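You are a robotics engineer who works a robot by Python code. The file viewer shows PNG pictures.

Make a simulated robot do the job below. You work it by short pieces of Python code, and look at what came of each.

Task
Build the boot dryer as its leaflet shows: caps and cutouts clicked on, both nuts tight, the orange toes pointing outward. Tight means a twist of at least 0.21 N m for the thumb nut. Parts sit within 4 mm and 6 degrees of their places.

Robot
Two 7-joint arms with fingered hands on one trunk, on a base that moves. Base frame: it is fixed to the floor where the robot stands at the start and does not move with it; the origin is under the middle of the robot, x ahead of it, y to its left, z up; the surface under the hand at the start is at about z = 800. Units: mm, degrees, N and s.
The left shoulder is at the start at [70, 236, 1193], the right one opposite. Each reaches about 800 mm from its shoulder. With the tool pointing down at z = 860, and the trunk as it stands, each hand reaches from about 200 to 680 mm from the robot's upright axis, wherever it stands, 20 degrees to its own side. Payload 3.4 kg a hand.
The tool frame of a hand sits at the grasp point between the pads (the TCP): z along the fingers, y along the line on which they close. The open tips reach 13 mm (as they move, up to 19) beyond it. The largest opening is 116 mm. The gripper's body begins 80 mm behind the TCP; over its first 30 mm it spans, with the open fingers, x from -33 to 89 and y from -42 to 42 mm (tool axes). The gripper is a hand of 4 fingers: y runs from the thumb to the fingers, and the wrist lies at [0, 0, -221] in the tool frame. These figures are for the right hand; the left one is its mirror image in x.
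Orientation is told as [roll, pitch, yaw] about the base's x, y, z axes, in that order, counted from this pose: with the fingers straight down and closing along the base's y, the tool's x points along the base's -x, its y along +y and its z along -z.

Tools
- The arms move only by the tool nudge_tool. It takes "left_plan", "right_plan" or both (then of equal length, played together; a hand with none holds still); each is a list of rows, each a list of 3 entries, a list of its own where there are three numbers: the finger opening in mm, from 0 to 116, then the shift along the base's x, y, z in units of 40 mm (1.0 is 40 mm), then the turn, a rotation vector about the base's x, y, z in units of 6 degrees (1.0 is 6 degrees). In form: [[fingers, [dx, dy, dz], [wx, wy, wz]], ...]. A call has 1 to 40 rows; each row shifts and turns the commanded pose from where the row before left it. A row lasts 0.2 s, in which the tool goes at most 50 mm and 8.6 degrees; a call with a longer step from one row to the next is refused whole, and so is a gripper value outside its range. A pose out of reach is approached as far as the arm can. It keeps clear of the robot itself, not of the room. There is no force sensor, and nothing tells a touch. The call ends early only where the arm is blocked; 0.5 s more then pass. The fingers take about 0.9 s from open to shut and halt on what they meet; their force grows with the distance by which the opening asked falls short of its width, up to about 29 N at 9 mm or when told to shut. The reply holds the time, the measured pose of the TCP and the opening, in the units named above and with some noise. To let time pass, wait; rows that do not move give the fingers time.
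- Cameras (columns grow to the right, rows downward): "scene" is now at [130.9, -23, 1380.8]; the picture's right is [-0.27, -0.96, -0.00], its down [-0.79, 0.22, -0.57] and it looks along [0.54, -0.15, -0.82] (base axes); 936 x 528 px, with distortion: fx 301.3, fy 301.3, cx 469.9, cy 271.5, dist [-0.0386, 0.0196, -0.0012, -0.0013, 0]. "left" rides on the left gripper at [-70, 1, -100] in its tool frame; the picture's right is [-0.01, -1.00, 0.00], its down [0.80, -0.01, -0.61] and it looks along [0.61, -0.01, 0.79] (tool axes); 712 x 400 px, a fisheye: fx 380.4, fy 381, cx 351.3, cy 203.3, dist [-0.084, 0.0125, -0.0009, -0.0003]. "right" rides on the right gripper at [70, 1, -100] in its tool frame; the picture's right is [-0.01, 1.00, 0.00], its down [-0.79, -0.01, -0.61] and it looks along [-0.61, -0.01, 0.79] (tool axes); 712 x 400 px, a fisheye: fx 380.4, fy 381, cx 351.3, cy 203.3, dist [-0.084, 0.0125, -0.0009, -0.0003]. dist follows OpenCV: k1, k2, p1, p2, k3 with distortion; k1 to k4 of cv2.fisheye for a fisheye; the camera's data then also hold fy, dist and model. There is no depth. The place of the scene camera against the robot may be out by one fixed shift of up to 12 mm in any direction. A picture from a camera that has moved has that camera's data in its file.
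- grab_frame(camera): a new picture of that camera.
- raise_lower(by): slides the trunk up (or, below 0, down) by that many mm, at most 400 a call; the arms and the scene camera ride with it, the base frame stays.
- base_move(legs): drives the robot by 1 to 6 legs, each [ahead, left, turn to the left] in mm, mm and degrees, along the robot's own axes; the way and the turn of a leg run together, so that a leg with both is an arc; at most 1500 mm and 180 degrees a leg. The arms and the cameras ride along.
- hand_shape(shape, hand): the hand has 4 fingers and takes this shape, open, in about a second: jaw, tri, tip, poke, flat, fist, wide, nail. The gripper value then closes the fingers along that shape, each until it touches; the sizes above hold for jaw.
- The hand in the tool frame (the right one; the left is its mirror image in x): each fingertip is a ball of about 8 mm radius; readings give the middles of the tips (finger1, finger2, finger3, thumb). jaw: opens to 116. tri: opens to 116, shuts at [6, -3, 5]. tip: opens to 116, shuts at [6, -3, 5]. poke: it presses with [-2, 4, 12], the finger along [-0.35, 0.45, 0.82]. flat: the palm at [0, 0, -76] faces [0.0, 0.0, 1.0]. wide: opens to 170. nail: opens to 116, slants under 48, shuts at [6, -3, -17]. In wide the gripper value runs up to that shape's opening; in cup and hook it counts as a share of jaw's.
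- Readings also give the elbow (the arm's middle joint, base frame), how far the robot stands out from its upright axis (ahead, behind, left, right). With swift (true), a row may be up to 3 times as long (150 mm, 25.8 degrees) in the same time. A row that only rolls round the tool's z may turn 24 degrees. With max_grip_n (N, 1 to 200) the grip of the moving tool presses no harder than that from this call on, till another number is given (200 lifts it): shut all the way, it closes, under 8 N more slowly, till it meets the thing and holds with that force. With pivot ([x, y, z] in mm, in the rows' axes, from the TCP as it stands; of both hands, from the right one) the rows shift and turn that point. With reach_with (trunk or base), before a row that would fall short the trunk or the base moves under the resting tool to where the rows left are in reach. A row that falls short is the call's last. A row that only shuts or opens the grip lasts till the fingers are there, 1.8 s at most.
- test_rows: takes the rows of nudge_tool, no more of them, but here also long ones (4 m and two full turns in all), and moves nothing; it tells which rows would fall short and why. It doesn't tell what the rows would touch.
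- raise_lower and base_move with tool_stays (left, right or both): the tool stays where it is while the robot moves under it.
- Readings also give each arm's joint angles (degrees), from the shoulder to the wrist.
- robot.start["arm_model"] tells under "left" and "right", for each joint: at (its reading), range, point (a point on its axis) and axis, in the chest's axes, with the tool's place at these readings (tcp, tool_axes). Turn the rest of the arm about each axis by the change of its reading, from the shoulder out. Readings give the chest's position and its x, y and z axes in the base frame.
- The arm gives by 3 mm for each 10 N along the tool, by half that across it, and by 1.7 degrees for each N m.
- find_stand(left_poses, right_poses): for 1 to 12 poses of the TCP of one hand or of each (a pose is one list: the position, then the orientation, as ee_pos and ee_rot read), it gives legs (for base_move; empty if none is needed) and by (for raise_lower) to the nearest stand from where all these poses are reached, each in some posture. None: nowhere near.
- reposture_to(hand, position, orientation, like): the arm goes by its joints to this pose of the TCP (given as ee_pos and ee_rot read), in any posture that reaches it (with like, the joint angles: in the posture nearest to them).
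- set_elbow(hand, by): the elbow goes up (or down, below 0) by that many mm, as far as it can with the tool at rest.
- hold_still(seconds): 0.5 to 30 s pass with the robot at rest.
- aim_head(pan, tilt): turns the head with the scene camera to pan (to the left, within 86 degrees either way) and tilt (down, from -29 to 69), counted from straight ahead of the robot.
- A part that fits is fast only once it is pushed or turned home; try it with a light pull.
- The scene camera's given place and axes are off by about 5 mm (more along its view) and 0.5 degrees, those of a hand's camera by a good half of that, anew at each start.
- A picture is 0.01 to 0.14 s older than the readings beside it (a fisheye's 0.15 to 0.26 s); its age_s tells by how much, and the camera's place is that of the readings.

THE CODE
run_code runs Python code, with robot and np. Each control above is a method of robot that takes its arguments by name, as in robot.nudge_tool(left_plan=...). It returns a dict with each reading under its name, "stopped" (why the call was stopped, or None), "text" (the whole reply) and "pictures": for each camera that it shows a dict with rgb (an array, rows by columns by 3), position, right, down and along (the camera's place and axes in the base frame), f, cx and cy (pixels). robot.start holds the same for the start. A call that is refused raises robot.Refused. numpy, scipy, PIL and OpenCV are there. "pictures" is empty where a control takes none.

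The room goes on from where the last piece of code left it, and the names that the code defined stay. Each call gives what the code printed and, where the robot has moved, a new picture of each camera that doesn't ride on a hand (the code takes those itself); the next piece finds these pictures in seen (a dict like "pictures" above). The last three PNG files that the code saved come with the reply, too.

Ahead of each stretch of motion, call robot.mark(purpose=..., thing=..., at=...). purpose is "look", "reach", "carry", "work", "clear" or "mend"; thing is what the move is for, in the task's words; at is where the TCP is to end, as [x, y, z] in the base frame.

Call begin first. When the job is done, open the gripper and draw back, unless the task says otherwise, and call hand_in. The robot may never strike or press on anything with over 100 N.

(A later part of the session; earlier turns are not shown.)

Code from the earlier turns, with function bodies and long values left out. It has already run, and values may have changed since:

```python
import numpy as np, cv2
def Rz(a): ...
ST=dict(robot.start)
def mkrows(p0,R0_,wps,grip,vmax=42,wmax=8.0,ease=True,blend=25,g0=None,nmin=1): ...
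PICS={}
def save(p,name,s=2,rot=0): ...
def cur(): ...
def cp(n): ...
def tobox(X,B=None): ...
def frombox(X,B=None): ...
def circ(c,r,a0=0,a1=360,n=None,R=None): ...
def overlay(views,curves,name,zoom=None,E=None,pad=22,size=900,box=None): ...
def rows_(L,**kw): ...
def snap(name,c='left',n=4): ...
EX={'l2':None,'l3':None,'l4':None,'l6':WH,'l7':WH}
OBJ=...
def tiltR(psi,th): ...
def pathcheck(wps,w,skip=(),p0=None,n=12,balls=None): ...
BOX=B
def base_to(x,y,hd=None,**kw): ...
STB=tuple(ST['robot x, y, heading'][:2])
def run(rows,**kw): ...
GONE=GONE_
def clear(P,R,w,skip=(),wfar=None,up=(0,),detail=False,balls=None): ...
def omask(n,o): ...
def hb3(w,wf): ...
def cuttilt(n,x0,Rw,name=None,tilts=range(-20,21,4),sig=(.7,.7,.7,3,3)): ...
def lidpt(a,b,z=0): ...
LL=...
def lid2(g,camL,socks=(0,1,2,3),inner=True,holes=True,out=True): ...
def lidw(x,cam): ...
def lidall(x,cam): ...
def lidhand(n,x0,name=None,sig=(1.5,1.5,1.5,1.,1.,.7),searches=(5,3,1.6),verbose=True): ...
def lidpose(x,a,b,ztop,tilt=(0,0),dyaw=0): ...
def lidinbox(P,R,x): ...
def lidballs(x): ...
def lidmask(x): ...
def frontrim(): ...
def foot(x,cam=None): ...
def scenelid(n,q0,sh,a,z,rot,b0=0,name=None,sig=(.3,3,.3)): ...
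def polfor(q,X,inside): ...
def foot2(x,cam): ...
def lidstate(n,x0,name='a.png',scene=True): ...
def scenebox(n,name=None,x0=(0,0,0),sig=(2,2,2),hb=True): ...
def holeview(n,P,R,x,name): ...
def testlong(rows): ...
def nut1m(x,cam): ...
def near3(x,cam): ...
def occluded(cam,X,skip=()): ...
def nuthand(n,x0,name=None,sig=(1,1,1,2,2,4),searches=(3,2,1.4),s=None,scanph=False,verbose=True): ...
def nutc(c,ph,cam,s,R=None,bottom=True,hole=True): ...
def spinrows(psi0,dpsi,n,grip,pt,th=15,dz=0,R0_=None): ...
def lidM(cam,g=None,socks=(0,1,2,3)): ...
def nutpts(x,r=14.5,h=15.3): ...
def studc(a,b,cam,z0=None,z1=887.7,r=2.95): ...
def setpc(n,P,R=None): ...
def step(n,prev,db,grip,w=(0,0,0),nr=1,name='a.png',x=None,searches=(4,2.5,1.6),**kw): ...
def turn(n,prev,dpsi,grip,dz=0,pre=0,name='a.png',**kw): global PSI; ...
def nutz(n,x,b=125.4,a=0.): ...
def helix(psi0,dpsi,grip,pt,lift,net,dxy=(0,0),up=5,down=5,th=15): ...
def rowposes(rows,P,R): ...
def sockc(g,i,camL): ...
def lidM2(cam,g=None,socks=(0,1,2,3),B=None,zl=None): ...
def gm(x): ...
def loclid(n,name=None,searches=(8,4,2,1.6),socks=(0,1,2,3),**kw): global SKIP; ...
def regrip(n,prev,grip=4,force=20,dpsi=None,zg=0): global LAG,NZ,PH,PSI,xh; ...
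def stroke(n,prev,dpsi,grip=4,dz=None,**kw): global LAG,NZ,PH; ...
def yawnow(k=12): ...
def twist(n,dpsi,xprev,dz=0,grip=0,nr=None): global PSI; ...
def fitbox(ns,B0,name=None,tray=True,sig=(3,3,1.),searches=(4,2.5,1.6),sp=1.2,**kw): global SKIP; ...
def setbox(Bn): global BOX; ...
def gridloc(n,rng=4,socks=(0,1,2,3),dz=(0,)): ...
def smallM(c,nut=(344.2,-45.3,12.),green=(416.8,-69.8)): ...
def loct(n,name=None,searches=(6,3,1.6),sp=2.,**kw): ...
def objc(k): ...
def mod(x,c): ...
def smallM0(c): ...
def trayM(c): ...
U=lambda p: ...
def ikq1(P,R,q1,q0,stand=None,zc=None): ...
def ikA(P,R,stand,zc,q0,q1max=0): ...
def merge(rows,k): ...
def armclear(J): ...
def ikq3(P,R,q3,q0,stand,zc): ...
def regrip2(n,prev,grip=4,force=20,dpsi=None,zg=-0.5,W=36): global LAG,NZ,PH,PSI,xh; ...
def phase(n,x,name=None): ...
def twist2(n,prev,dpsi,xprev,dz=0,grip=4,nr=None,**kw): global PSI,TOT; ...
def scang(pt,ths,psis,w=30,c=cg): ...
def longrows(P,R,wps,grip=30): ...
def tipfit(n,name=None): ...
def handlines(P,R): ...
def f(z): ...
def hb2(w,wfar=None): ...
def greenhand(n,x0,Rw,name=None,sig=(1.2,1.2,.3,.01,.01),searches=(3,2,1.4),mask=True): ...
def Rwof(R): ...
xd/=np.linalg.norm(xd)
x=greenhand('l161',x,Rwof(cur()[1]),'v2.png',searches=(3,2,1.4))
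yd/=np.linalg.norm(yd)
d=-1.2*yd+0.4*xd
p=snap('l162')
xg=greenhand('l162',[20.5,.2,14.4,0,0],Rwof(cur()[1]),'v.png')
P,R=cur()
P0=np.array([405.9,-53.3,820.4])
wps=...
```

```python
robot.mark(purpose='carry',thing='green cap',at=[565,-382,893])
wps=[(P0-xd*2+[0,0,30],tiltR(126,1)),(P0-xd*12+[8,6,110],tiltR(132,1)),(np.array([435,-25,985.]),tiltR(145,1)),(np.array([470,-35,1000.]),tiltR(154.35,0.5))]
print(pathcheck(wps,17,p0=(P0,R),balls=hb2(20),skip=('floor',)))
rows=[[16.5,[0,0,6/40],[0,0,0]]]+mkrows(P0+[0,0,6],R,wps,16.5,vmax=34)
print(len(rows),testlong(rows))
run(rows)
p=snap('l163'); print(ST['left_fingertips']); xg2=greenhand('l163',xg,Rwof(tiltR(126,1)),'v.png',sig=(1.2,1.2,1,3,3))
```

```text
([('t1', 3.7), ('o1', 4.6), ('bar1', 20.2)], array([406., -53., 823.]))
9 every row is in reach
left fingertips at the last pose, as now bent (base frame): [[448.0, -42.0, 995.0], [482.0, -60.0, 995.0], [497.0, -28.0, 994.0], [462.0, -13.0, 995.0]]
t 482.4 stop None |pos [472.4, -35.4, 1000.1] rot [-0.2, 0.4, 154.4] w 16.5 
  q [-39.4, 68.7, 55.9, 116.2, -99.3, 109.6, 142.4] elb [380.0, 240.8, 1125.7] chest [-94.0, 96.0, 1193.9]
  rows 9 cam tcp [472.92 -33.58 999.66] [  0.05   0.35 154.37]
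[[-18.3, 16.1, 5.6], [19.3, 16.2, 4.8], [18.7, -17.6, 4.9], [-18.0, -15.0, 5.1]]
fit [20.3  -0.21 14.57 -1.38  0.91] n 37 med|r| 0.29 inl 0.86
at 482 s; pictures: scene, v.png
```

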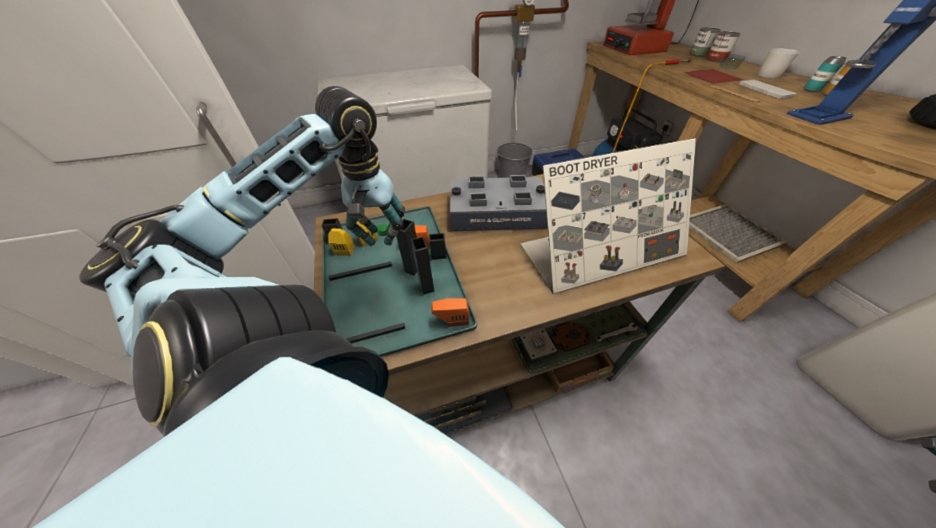

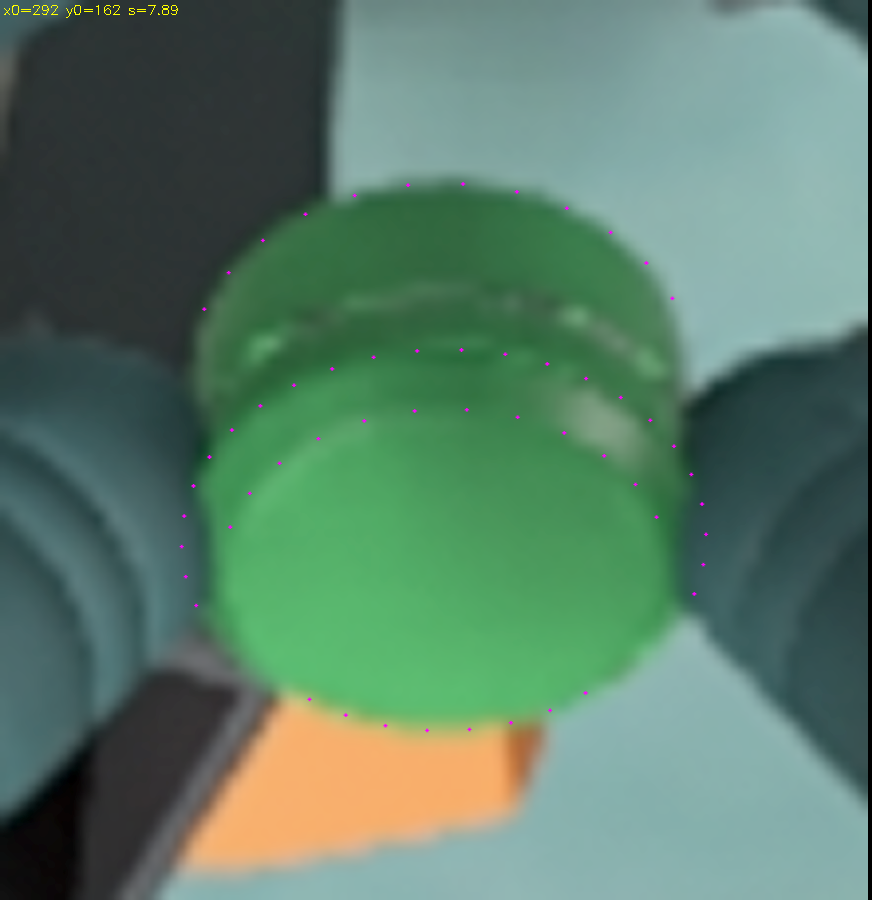

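```python
base_to(*STB)
Rs=tiltR(154.35,0.5); stem=frombox([-57.8,0,887.]); xc=np.array([20.0,-0.2,14.2])
Ph=stem+[0,0,15]-Rs@xc; print(Ph)
P,R=cur()
wps=[(Ph+[0,8,45],Rs),(Ph,Rs)]
print(pathcheck(wps,17,balls=hb2(20)))
print(robot.test_rows(left_plan=longrows(P,R,wps+[(Ph-[0,0,28],Rs)],16.5))['text'])
```

```text
base [-20.6, -178.8, -69.8] None chest [-19.7, -180.9, 1194.7] tcp [ 548.3 -314.2 1000.5]
[ 565.19 -382.21  916.02]
([('sFR', 18.2), ('sFL', 18.5), ('box', 20.3)], array([ 565., -382.,  916.]))
every row is in reach
left fingertips at the last pose, as now bent (base frame): [[541.0, -389.0, 882.0], [575.0, -406.0, 882.0], [589.0, -375.0, 882.0], [555.0, -360.0, 882.0]]
at 485 s; pictures: scene
```

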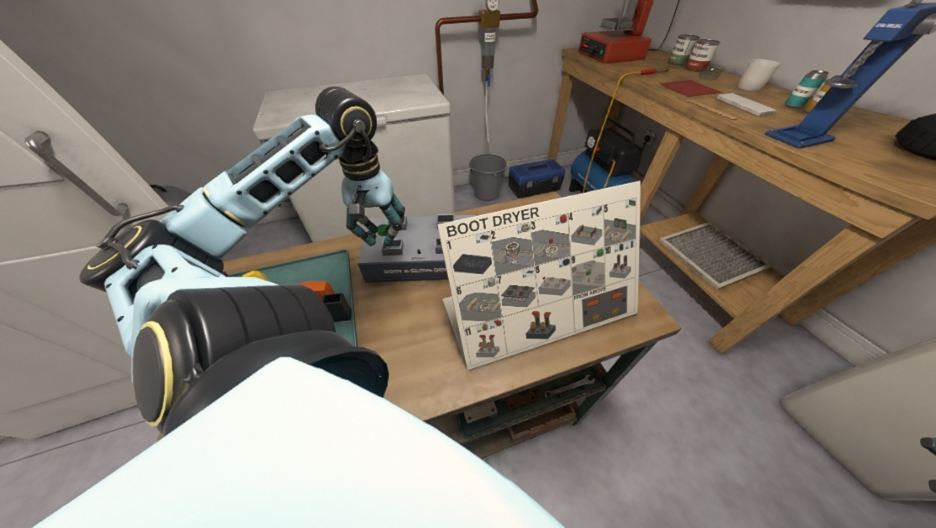

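```python
rows=mkrows(P,R,wps,16.5,vmax=30)+[[16.5,[0,0,0],[0,0,0]]]
run(rows)
p=snap('l164')
capp=np.vstack([circ([20.2,-.2,z],13,n=24) for z in (1,14.6)])
EX['l164']=capp
Pc,Rc=loclid('l164','v.png',searches=(8,4,2,1.6))
xg3=greenhand('l164',xg,Rwof(tiltR(126,1)),'v2.png',sig=(1.2,1.2,1,3,3)); print(ST['left_fingertips'])
print('cap bottom in box',tobox(Pc+Rc@xg3[:3]), tobox(Pc+Rc@xc))
save(p,'v3.png')
```

```text
t 487.4 stop None |pos [564.4, -381.6, 915.5] rot [-0.1, 0.5, 154.2] w 15.8 
  q [-42.5, 87.7, 34.0, 102.8, -94.0, 81.8, 145.7] elb [487.3, -88.6, 1183.2] chest [-19.6, -181.1, 1194.7]
  rows 7 cam tcp [ 565.03 -382.    916.07] [ -0.09   0.37 154.16]
l164 [ 1.95 -2.9  -1.1  -0.04  0.    0.12] n 125 med 0.17
  tcp in box [-81.05   1.88 915.22] [ -0.17   0.41 154.07]
fit [19.8  -0.14 13.85  1.69  0.68] n 30 med|r| 0.2 inl 0.8
[[-18.3, 16.1, 5.6], [19.3, 16.2, 4.8], [18.7, -17.4, 4.8], [-18.0, -15.0, 5.1]]
cap bottom in box [-61.15   1.96 901.51] [-60.95   2.02 901.16]
at 487 s; pictures: scene, v.png, v2.png, v3.png
```

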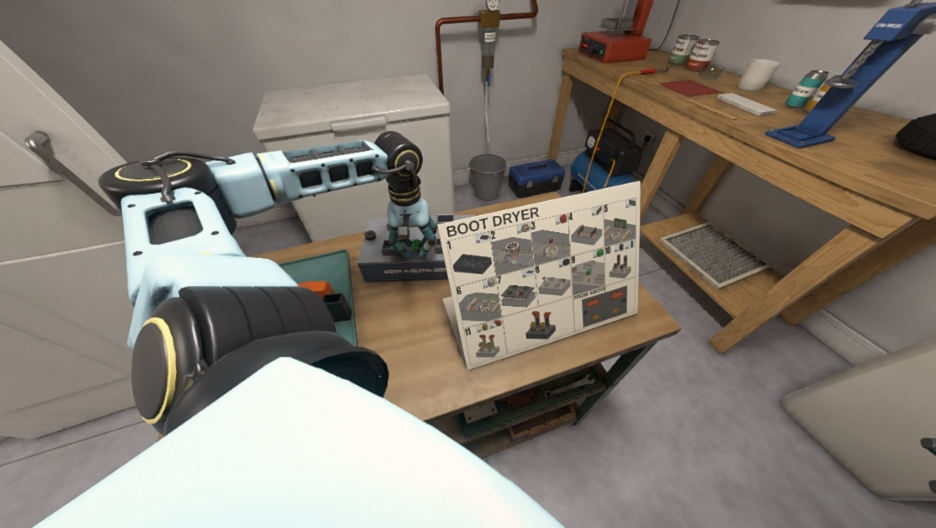

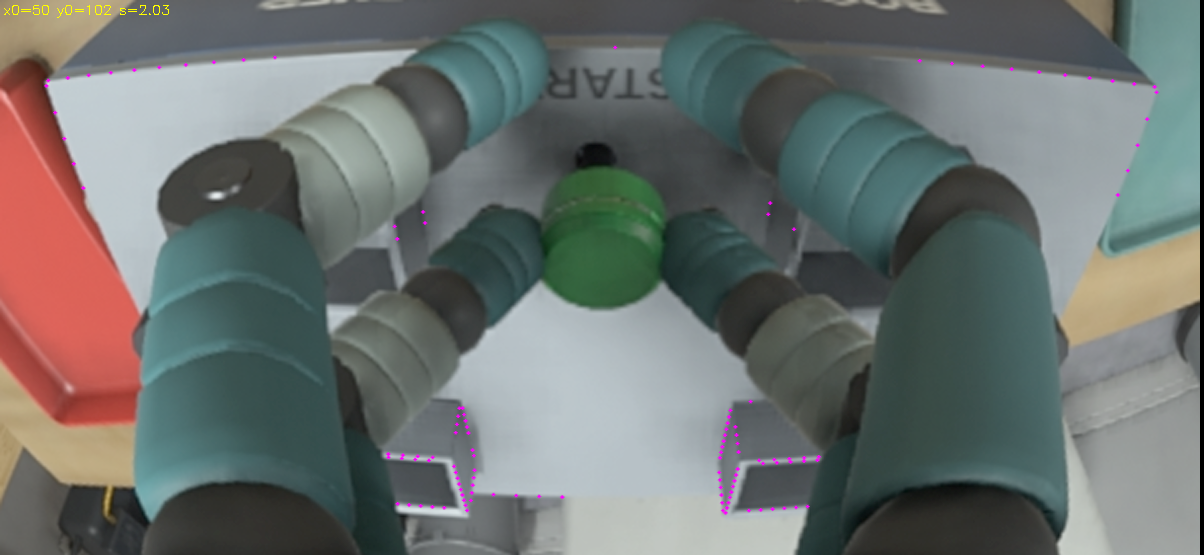

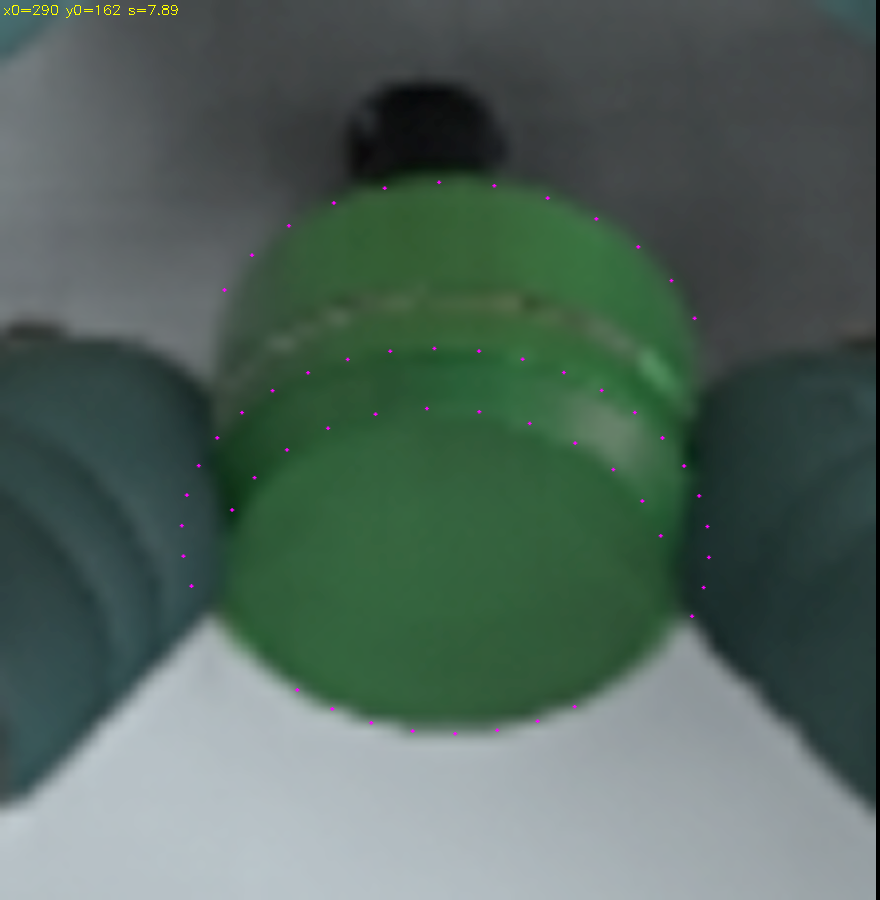

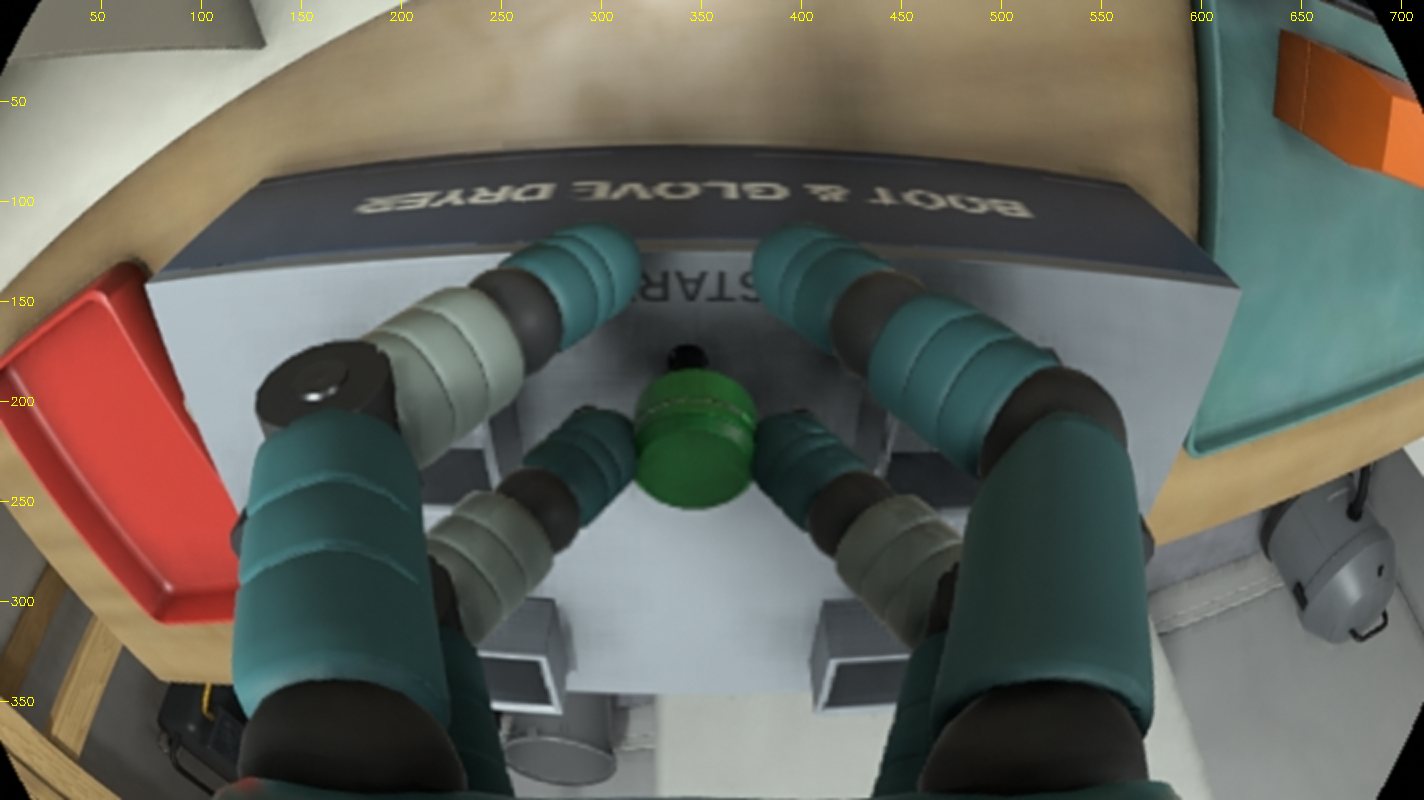

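```python
q=cp('l164'); C=studc(-57.8,0,q['position'],z1=887)
overlay([q],[C+[circ(Pc+Rc@xc,12.2,n=36)]],'v.png',box=(305,150,390,235))
print(LL)
print([k for k in PICS if k.startswith('l1')][-50:])
```

```text
{'A': np.float64(84.43953773242423), 'B': np.float64(144.35227933156955), 'hb': np.float64(125.25840402681185), 'hr': np.float64(3.277784154071778), 'ba': np.float64(-57.631177638730954), 'br': np.float64(4.097283163525141), 'fa': -45.7, 'fb': 63.55, 'ra': 45.7, 'rb': 63.55, 'oa': np.float64(17.35356802208554), 'ob': np.float64(23.043194995090623), 'zs': np.float64(21.067401664001657), 'ia': np.float64(14.484030018986195), 'ib': np.float64(20.352754001486133), 'zi': np.float64(20.808729481595105)}
['l119', 'l120', 'l121', 'l122', 'l123', 'l124', 'l125', 'l126', 'l127', 'l128', 'l129', 'l130', 'l131', 'l132', 'l133', 'l134', 'l135', 'l135g', 'l136', 'l137', 'l137g', 'l138', 'l139', 'l139g', 'l140', 'l141', 'l142', 'l143', 'l143g', 'l144', 'l145', 'l146', 'l147', 'l148', 'l149', 'l150', 'l151', 'l152', 'l153', 'l154', 'l155', 'l156', 'l157', 'l158', 'l159', 'l160', 'l161', 'l162', 'l163', 'l164']
at 487 s; pictures: v.png
```

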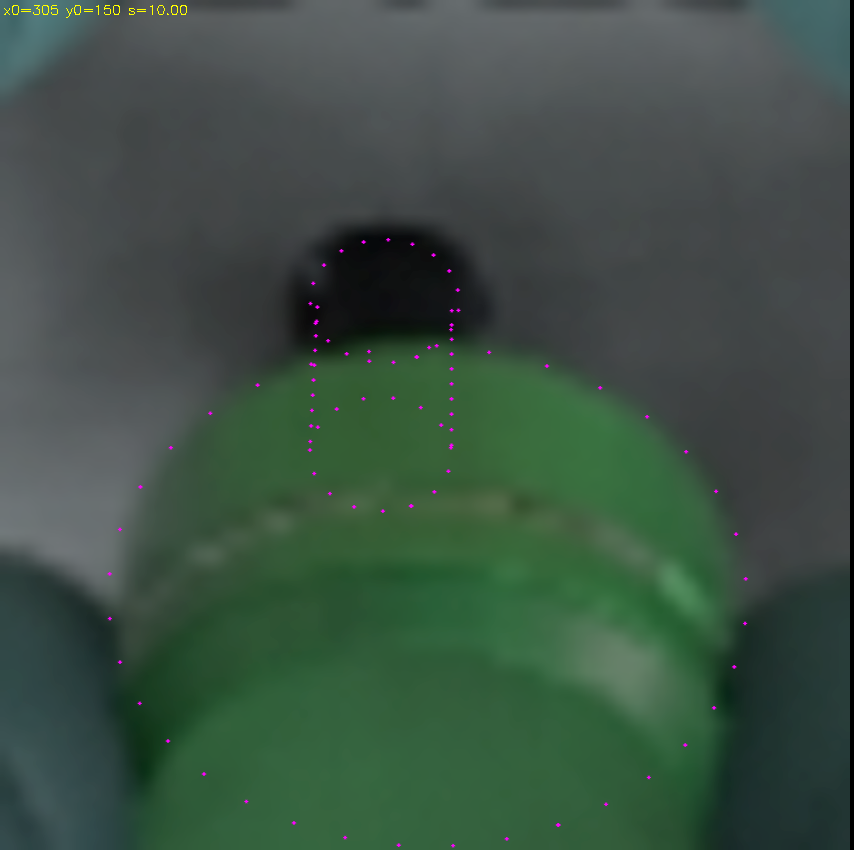

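```python
def boxd(da,db,dz): return Rz(BOX[3])@np.array([da,db,dz],float)
def capchk(n,name='v.png',pred=None,**kw):
    p=snap(n); EX[n]=capp
    if pred is not None: setpc(n,pred)
    Pc,Rc=loclid(n,name,searches=kw.get('searches',(4,2.5,1.6)))
    x=greenhand(n,kw.get('x0',xg),Rwof(tiltR(126,1)),'v2.png',sig=(1.2,1.2,1,3,3))
    print('cap bottom in box',tobox(Pc+Rc@x[:3]),'| nominal',tobox(Pc+Rc@xc),'tips',ST['left_fingertips']); return Pc,Rc,x
d=boxd(3.1,-1.8,-10.3)
rows_([(16.5,d*[1,1,.55],[0,0,.25],1),(16.5,d*[0,0,.45],[0,0,0],1),(16.5,[0,0,0],[0,0,0],1)])
Pc,Rc,x=capchk('l165',pred=Pc+d)
```

```text
t 488.3 stop None |pos [568.5, -384.4, 905.1] rot [-0.1, 0.4, 154.7] w 15.9 
  q [-43.8, 90.1, 32.2, 101.2, -92.6, 78.5, 146.0] elb [490.5, -93.9, 1189.7] chest [-19.6, -181.1, 1194.7]
  cam tcp [ 566.77 -384.09  905.18] [ -0.19   0.21 154.56]
l165 [ 0.79 -1.31 -0.91 -0.05 -0.01 -0.  ] n 124 med 0.14
  tcp in box [-77.2   -0.46 905.16] [ -0.18   0.26 154.56]
fit [19.56 -0.15 13.54  0.47  0.98] n 23 med|r| 0.27 inl 0.74
cap bottom in box [-57.57  -0.2  891.71] | nominal [-57.13  -0.14 891.05] tips [[-18.3, 16.1, 5.6], [19.3, 16.2, 4.8], [18.7, -17.4, 4.8], [-18.0, -15.0, 5.1]]
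at 488 s; pictures: scene, v.png, v2.png
```

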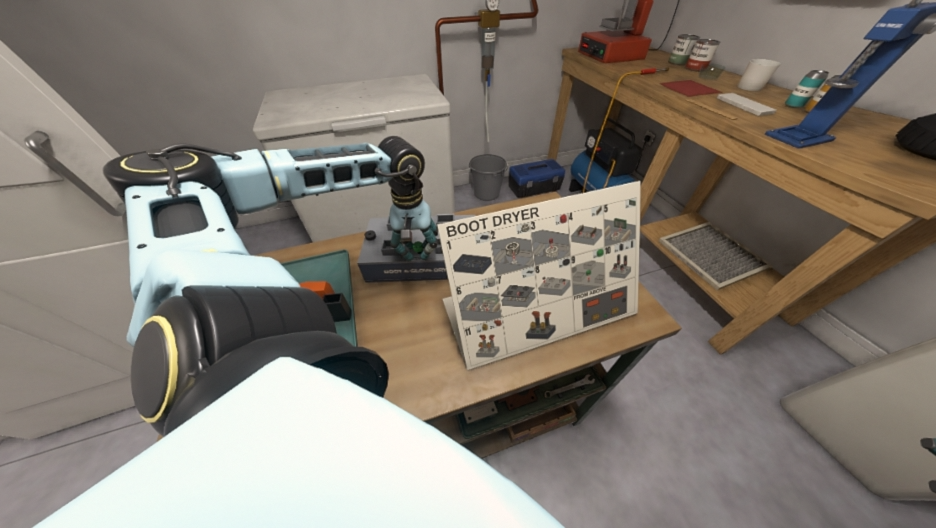

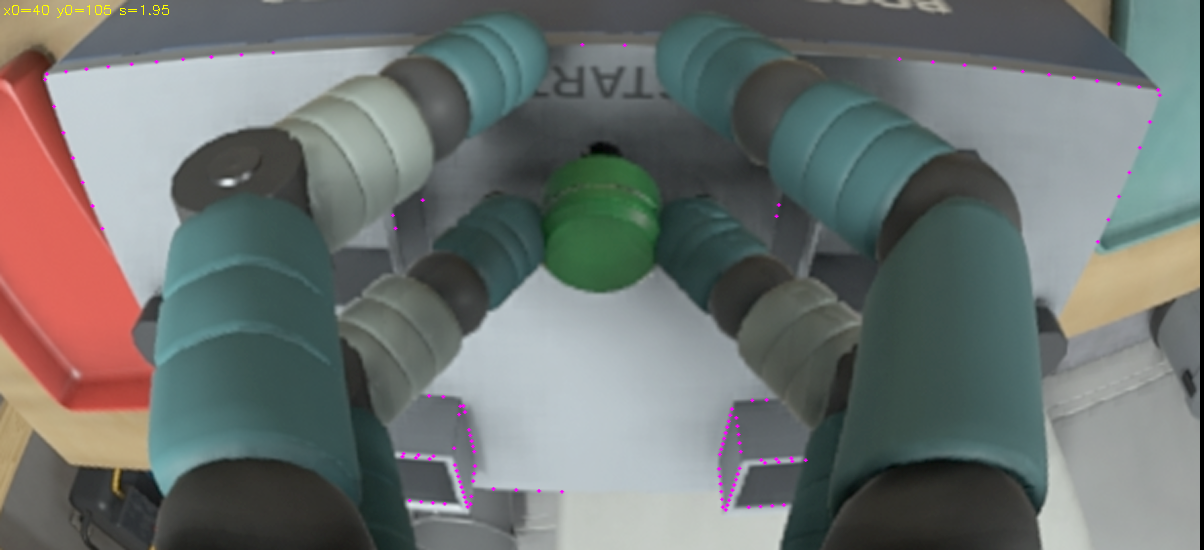

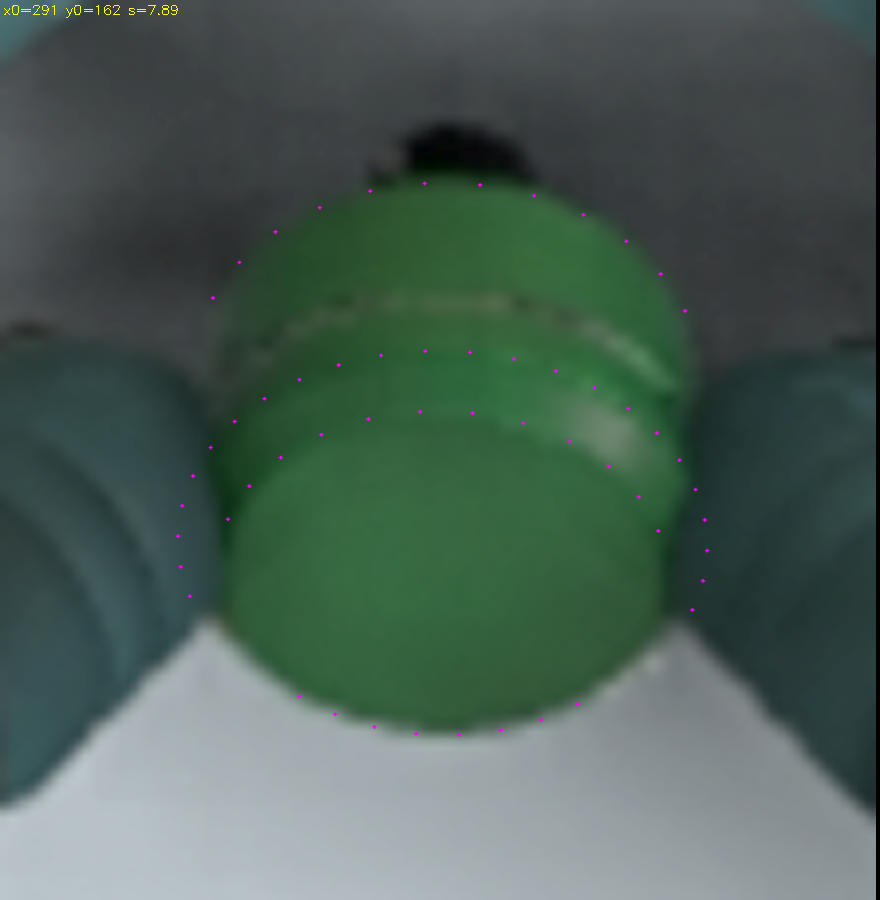

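```python
d=boxd(-0.3,0.2,-9.0)
rows_([(16.5,d*[1,1,1/3],[0,0,-.1],1),(16.5,d*[0,0,2/3],[0,0,0],2),(16.5,[0,0,0],[0,0,0],1)])
Pc,Rc,x=capchk('l166',pred=Pc+d)
```

```text
t 489.5 stop None |pos [566.8, -385.4, 896.4] rot [-0.1, 0.4, 154.7] w 15.9 
  q [-44.5, 90.3, 31.1, 101.2, -92.8, 76.7, 146.2] elb [490.9, -96.6, 1187.6] chest [-19.5, -181.2, 1194.7]
  cam tcp [ 565.79 -384.19  895.42] [ -0.08   0.24 154.65]
l166 [ 2.13 -1.6  -1.52 -0.07 -0.01  0.08] n 112 med 0.13
  tcp in box [-78.63   0.36 895.73] [ -0.12   0.31 154.58]
fit [20.54 -0.14 14.16 -0.    0.35] n 25 med|r| 0.25 inl 0.88
cap bottom in box [-58.02   0.61 881.68] | nominal [-58.55   0.67 881.64] tips [[-18.3, 16.1, 5.6], [19.3, 16.2, 4.8], [18.7, -17.4, 4.8], [-18.0, -15.0, 5.1]]
at 490 s; pictures: scene, v.png, v2.png
```

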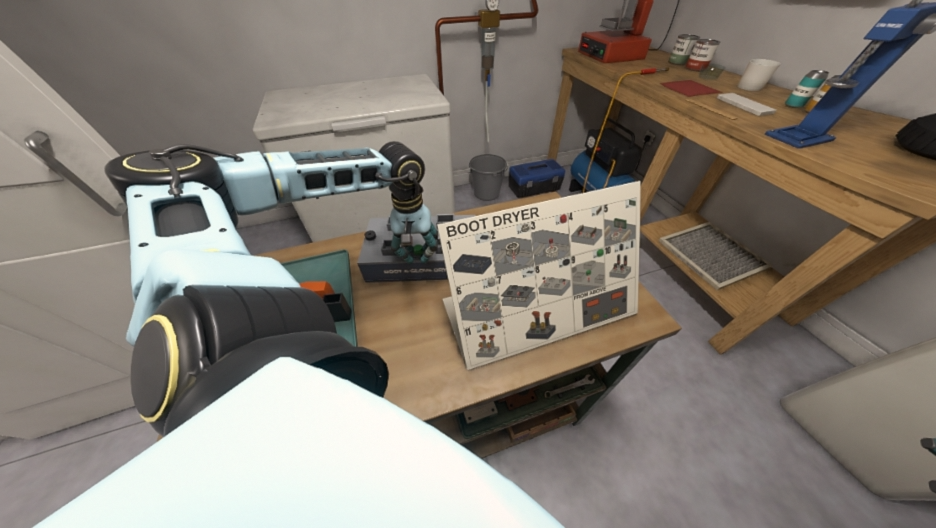

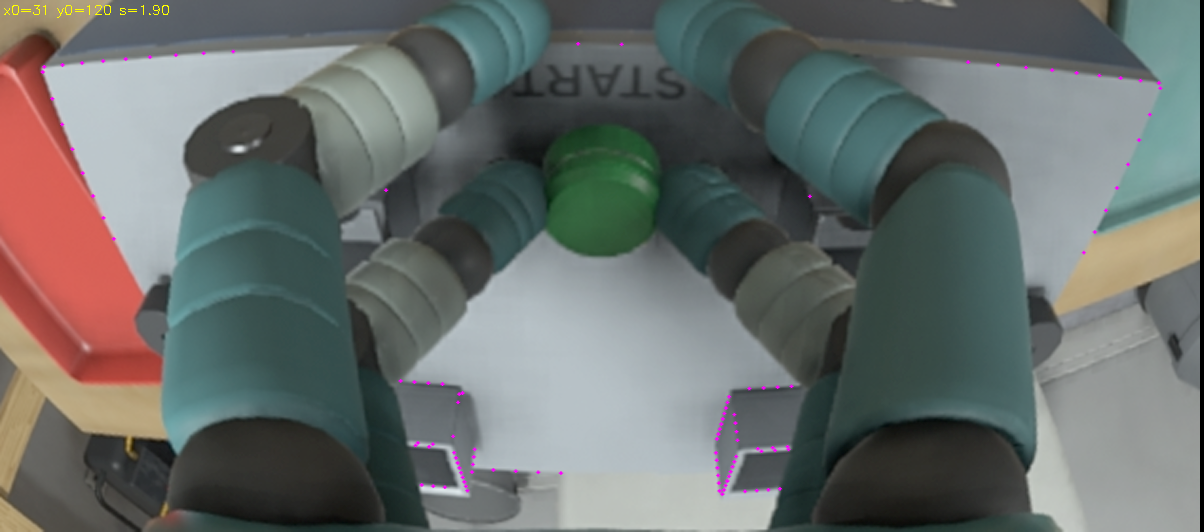

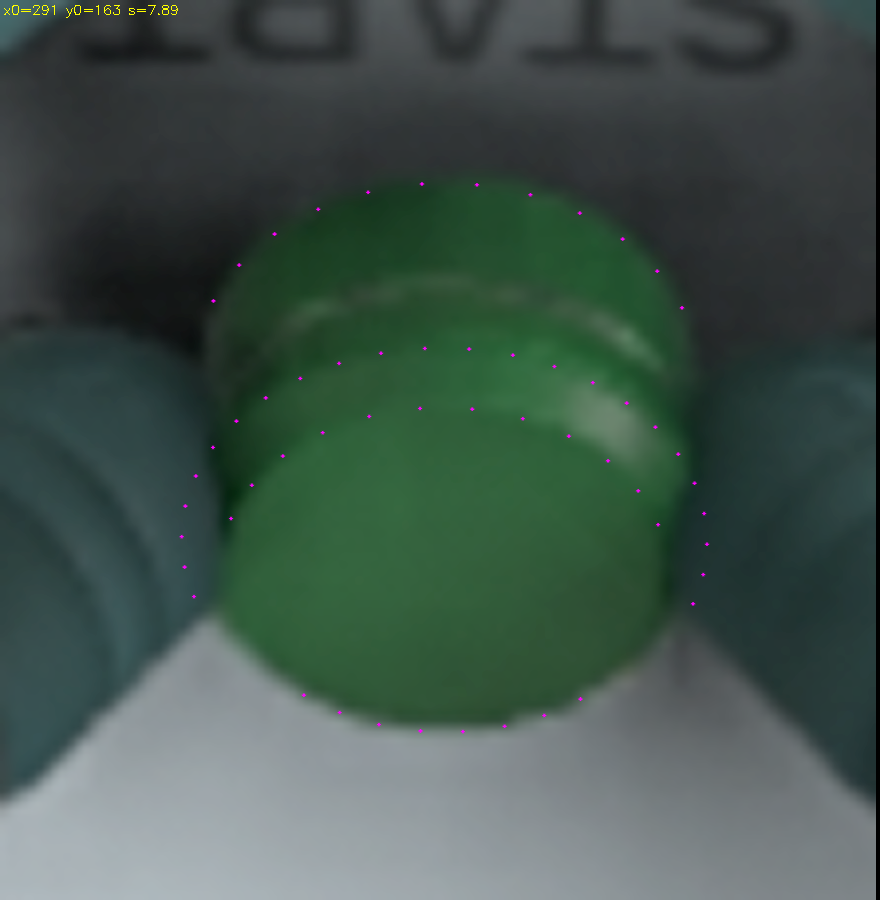

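```python
robot.mark(purpose='work',thing='green cap',at=[566,-385,888])
d=boxd(0.6,-0.4,0)
rows_([(4,d,[0,0,0],1),(4,[0,0,0],[0,0,0],3),(4,[0,0,-5.],[0,0,0],3),(4,[0,0,0],[0,0,0],1)],max_grip_n=20)
Pc0=Pc.copy()
Pc,Rc,x=capchk('l167',pred=Pc+d+[0,0,-4.])
```

```text
t 496.2 stop None |pos [568.2, -386.5, 893.5] rot [0.1, 0.6, 154.7] w 12.7 
  q [-44.9, 91.0, 30.6, 100.8, -92.6, 75.5, 146.3] elb [493.1, -98.1, 1187.7] chest [-19.8, -182.1, 1193.2]
  cam tcp [ 566.71 -383.82  893.37] [ -0.14   0.69 154.76]
l167 [ 0.43 -2.06 -0.9   0.01 -0.08  0.07] n 113 med 0.16
  tcp in box [-78.    -0.71 892.79] [ -0.12   0.67 154.67]
fit [20.5  -0.56 13.31 -0.81  0.8 ] n 27 med|r| 0.15 inl 0.93
cap bottom in box [-57.35  -0.02 879.72] | nominal [-57.83  -0.37 878.83] tips [[-19.6, 4.3, 0.8], [19.0, 17.0, 5.2], [18.7, -17.4, 4.8], [-19.3, -5.7, 1.1]]
at 500 s; pictures: scene, v.png, v2.png
```

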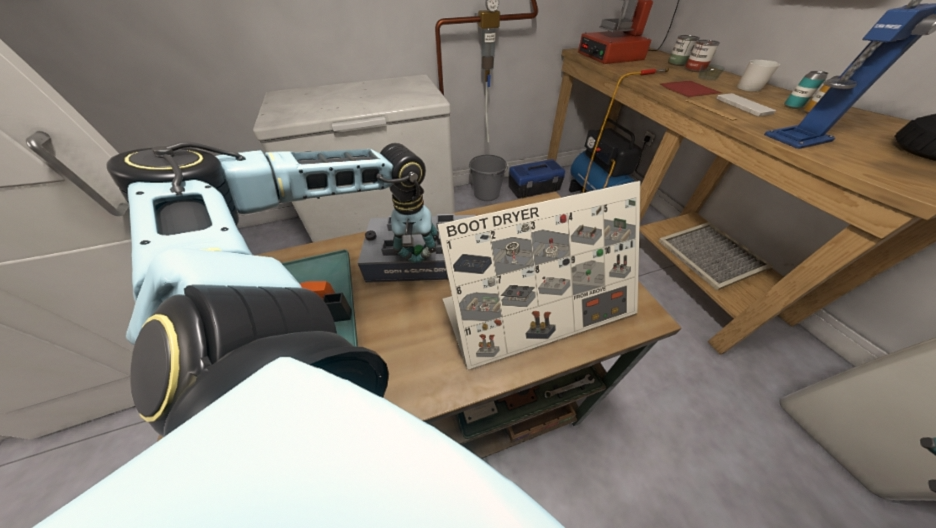

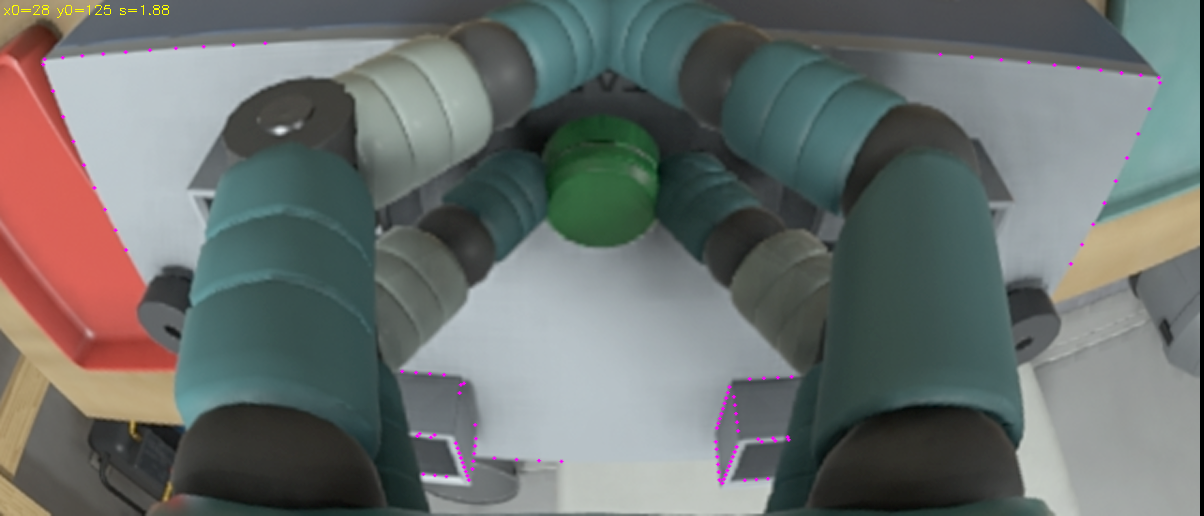

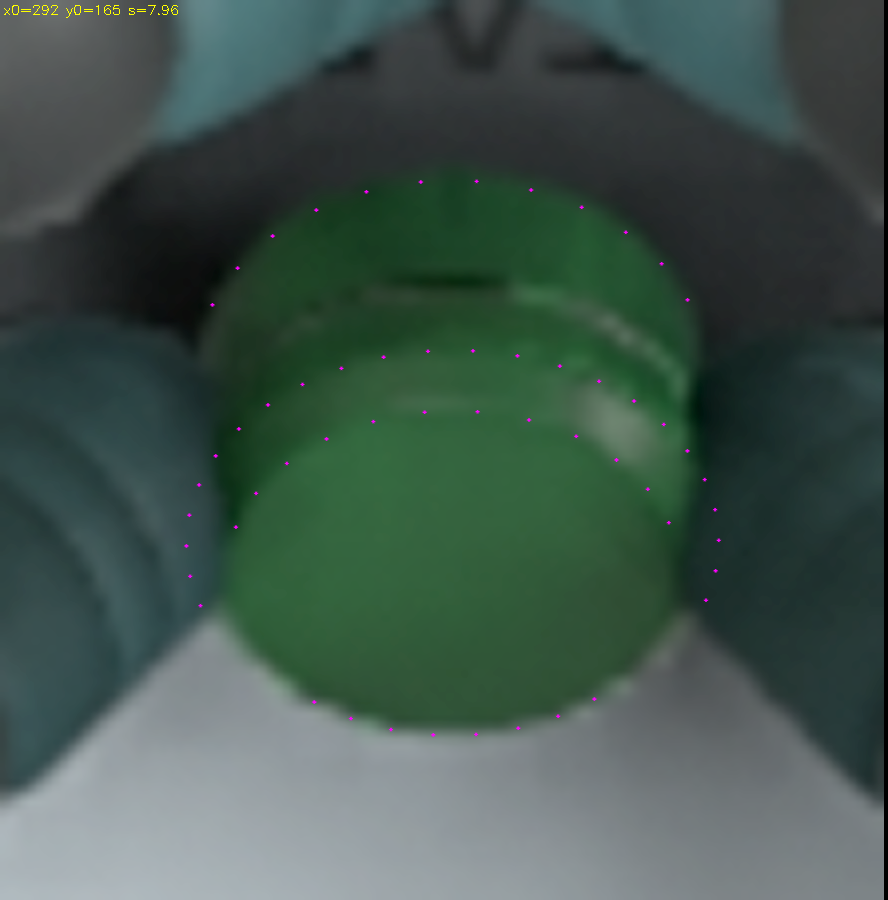

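```python
rows_([(4,[0,0,-4.],[0,0,0],2),(4,[0,0,0],[0,0,0],1)])
Pc,Rc,x=capchk('l168',pred=Pc+[0,0,-1.5],x0=x)
```

```text
t 502.4 stop None |pos [566.8, -385.5, 891.5] rot [-0.1, 0.9, 154.8] w 13.0 
  q [-45.0, 91.2, 30.3, 100.8, -92.8, 74.9, 146.4] elb [489.7, -97.2, 1191.5] chest [-20.3, -181.8, 1193.2]
  cam tcp [ 567.17 -385.83  891.01] [ -0.09   0.88 154.76]
l168 [ 2.22 -2.77 -2.12 -0.02 -0.02  0.11] n 115 med 0.14
  tcp in box [-78.07  -0.47 890.98] [ -0.14   0.89 154.67]
fit [20.42 -0.85 12.45 -0.58  0.61] n 26 med|r| 0.21 inl 0.88
cap bottom in box [-57.45   0.53 878.85] | nominal [-57.85  -0.13 877.09] tips [[-19.6, 4.3, 0.8], [19.2, 15.8, 4.4], [18.7, -17.4, 4.8], [-19.3, -5.7, 1.1]]
at 506 s; pictures: scene, v.png, v2.png
```

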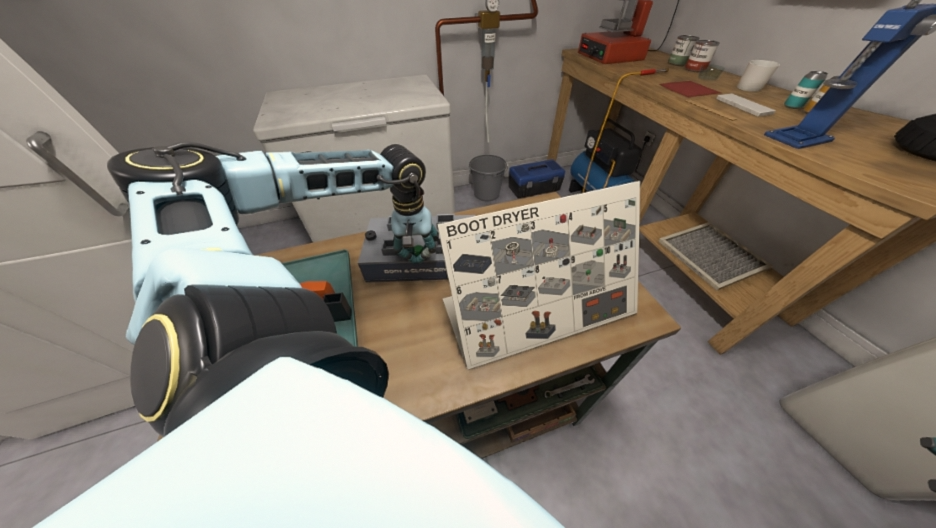

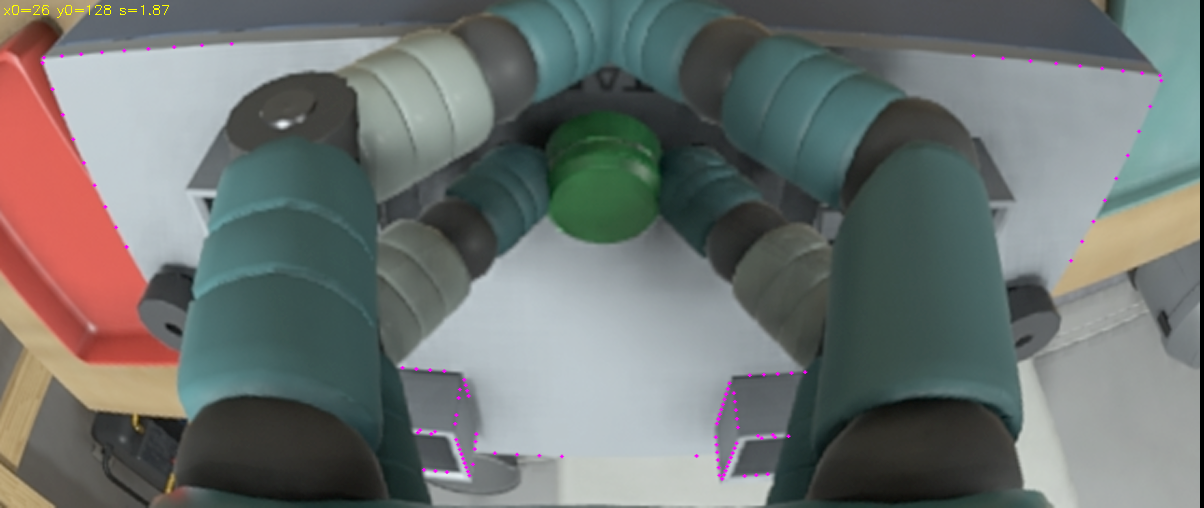

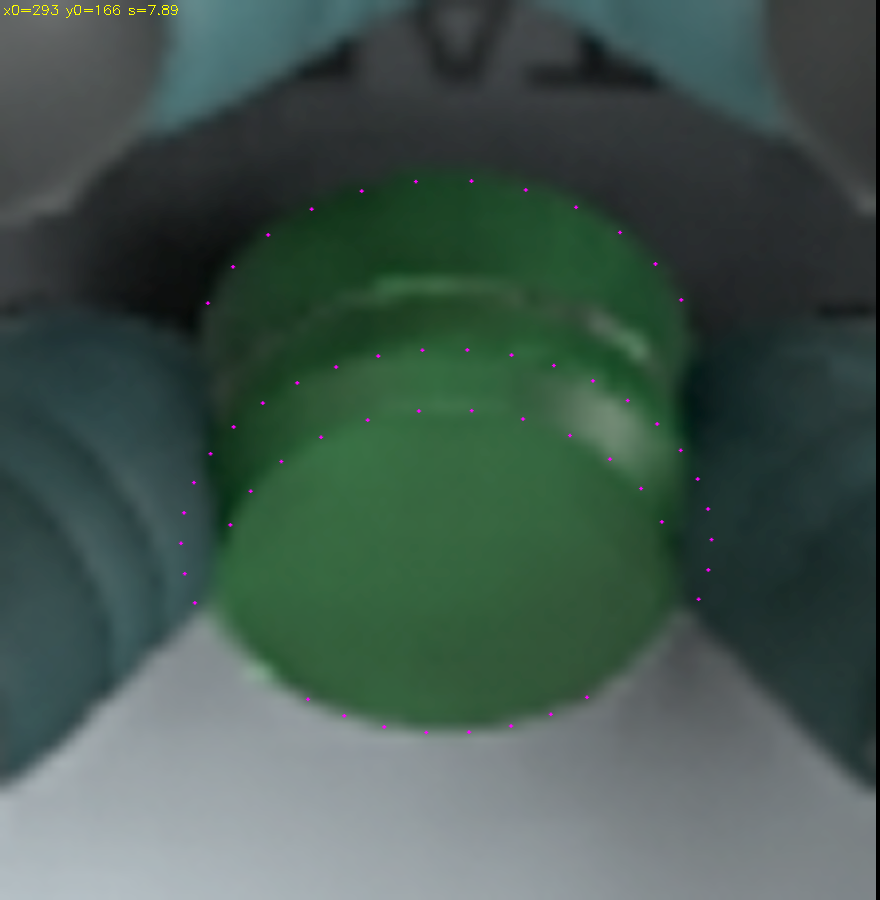

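```python
rows_([(4,[0,0,8.5],[0,0,0],3),(4,[0,0,0],[0,0,0],1)])
Pc,Rc,x=capchk('l169',pred=Pc+[0,0,3.],x0=x+[0,0,1.5,0,0])
```

```text
t 508.8 stop None |pos [567.6, -385.2, 893.9] rot [-0.2, 0.2, 154.7] w 13.0 
  q [-44.5, 91.0, 30.4, 100.8, -92.4, 75.9, 146.3] elb [492.6, -95.5, 1191.6] chest [-19.9, -181.4, 1194.0]
  cam tcp [ 567.61 -384.09  894.34] [ -0.08   0.09 154.75]
l169 [ 0.57 -3.22 -0.74 -0.04 -0.04  0.13] n 114 med 0.15
  tcp in box [-77.85  -0.38 893.01] [ -0.13   0.15 154.62]
fit [20.21 -0.7  14.15 -0.72  0.46] n 22 med|r| 0.17 inl 0.95
cap bottom in box [-57.6    0.44 878.91] | nominal [-57.81  -0.06 878.86] tips [[-19.6, 4.3, 0.8], [19.2, 15.8, 4.4], [18.7, -17.4, 4.8], [-19.3, -5.7, 1.1]]
at 513 s; pictures: scene, v.png, v2.png
```

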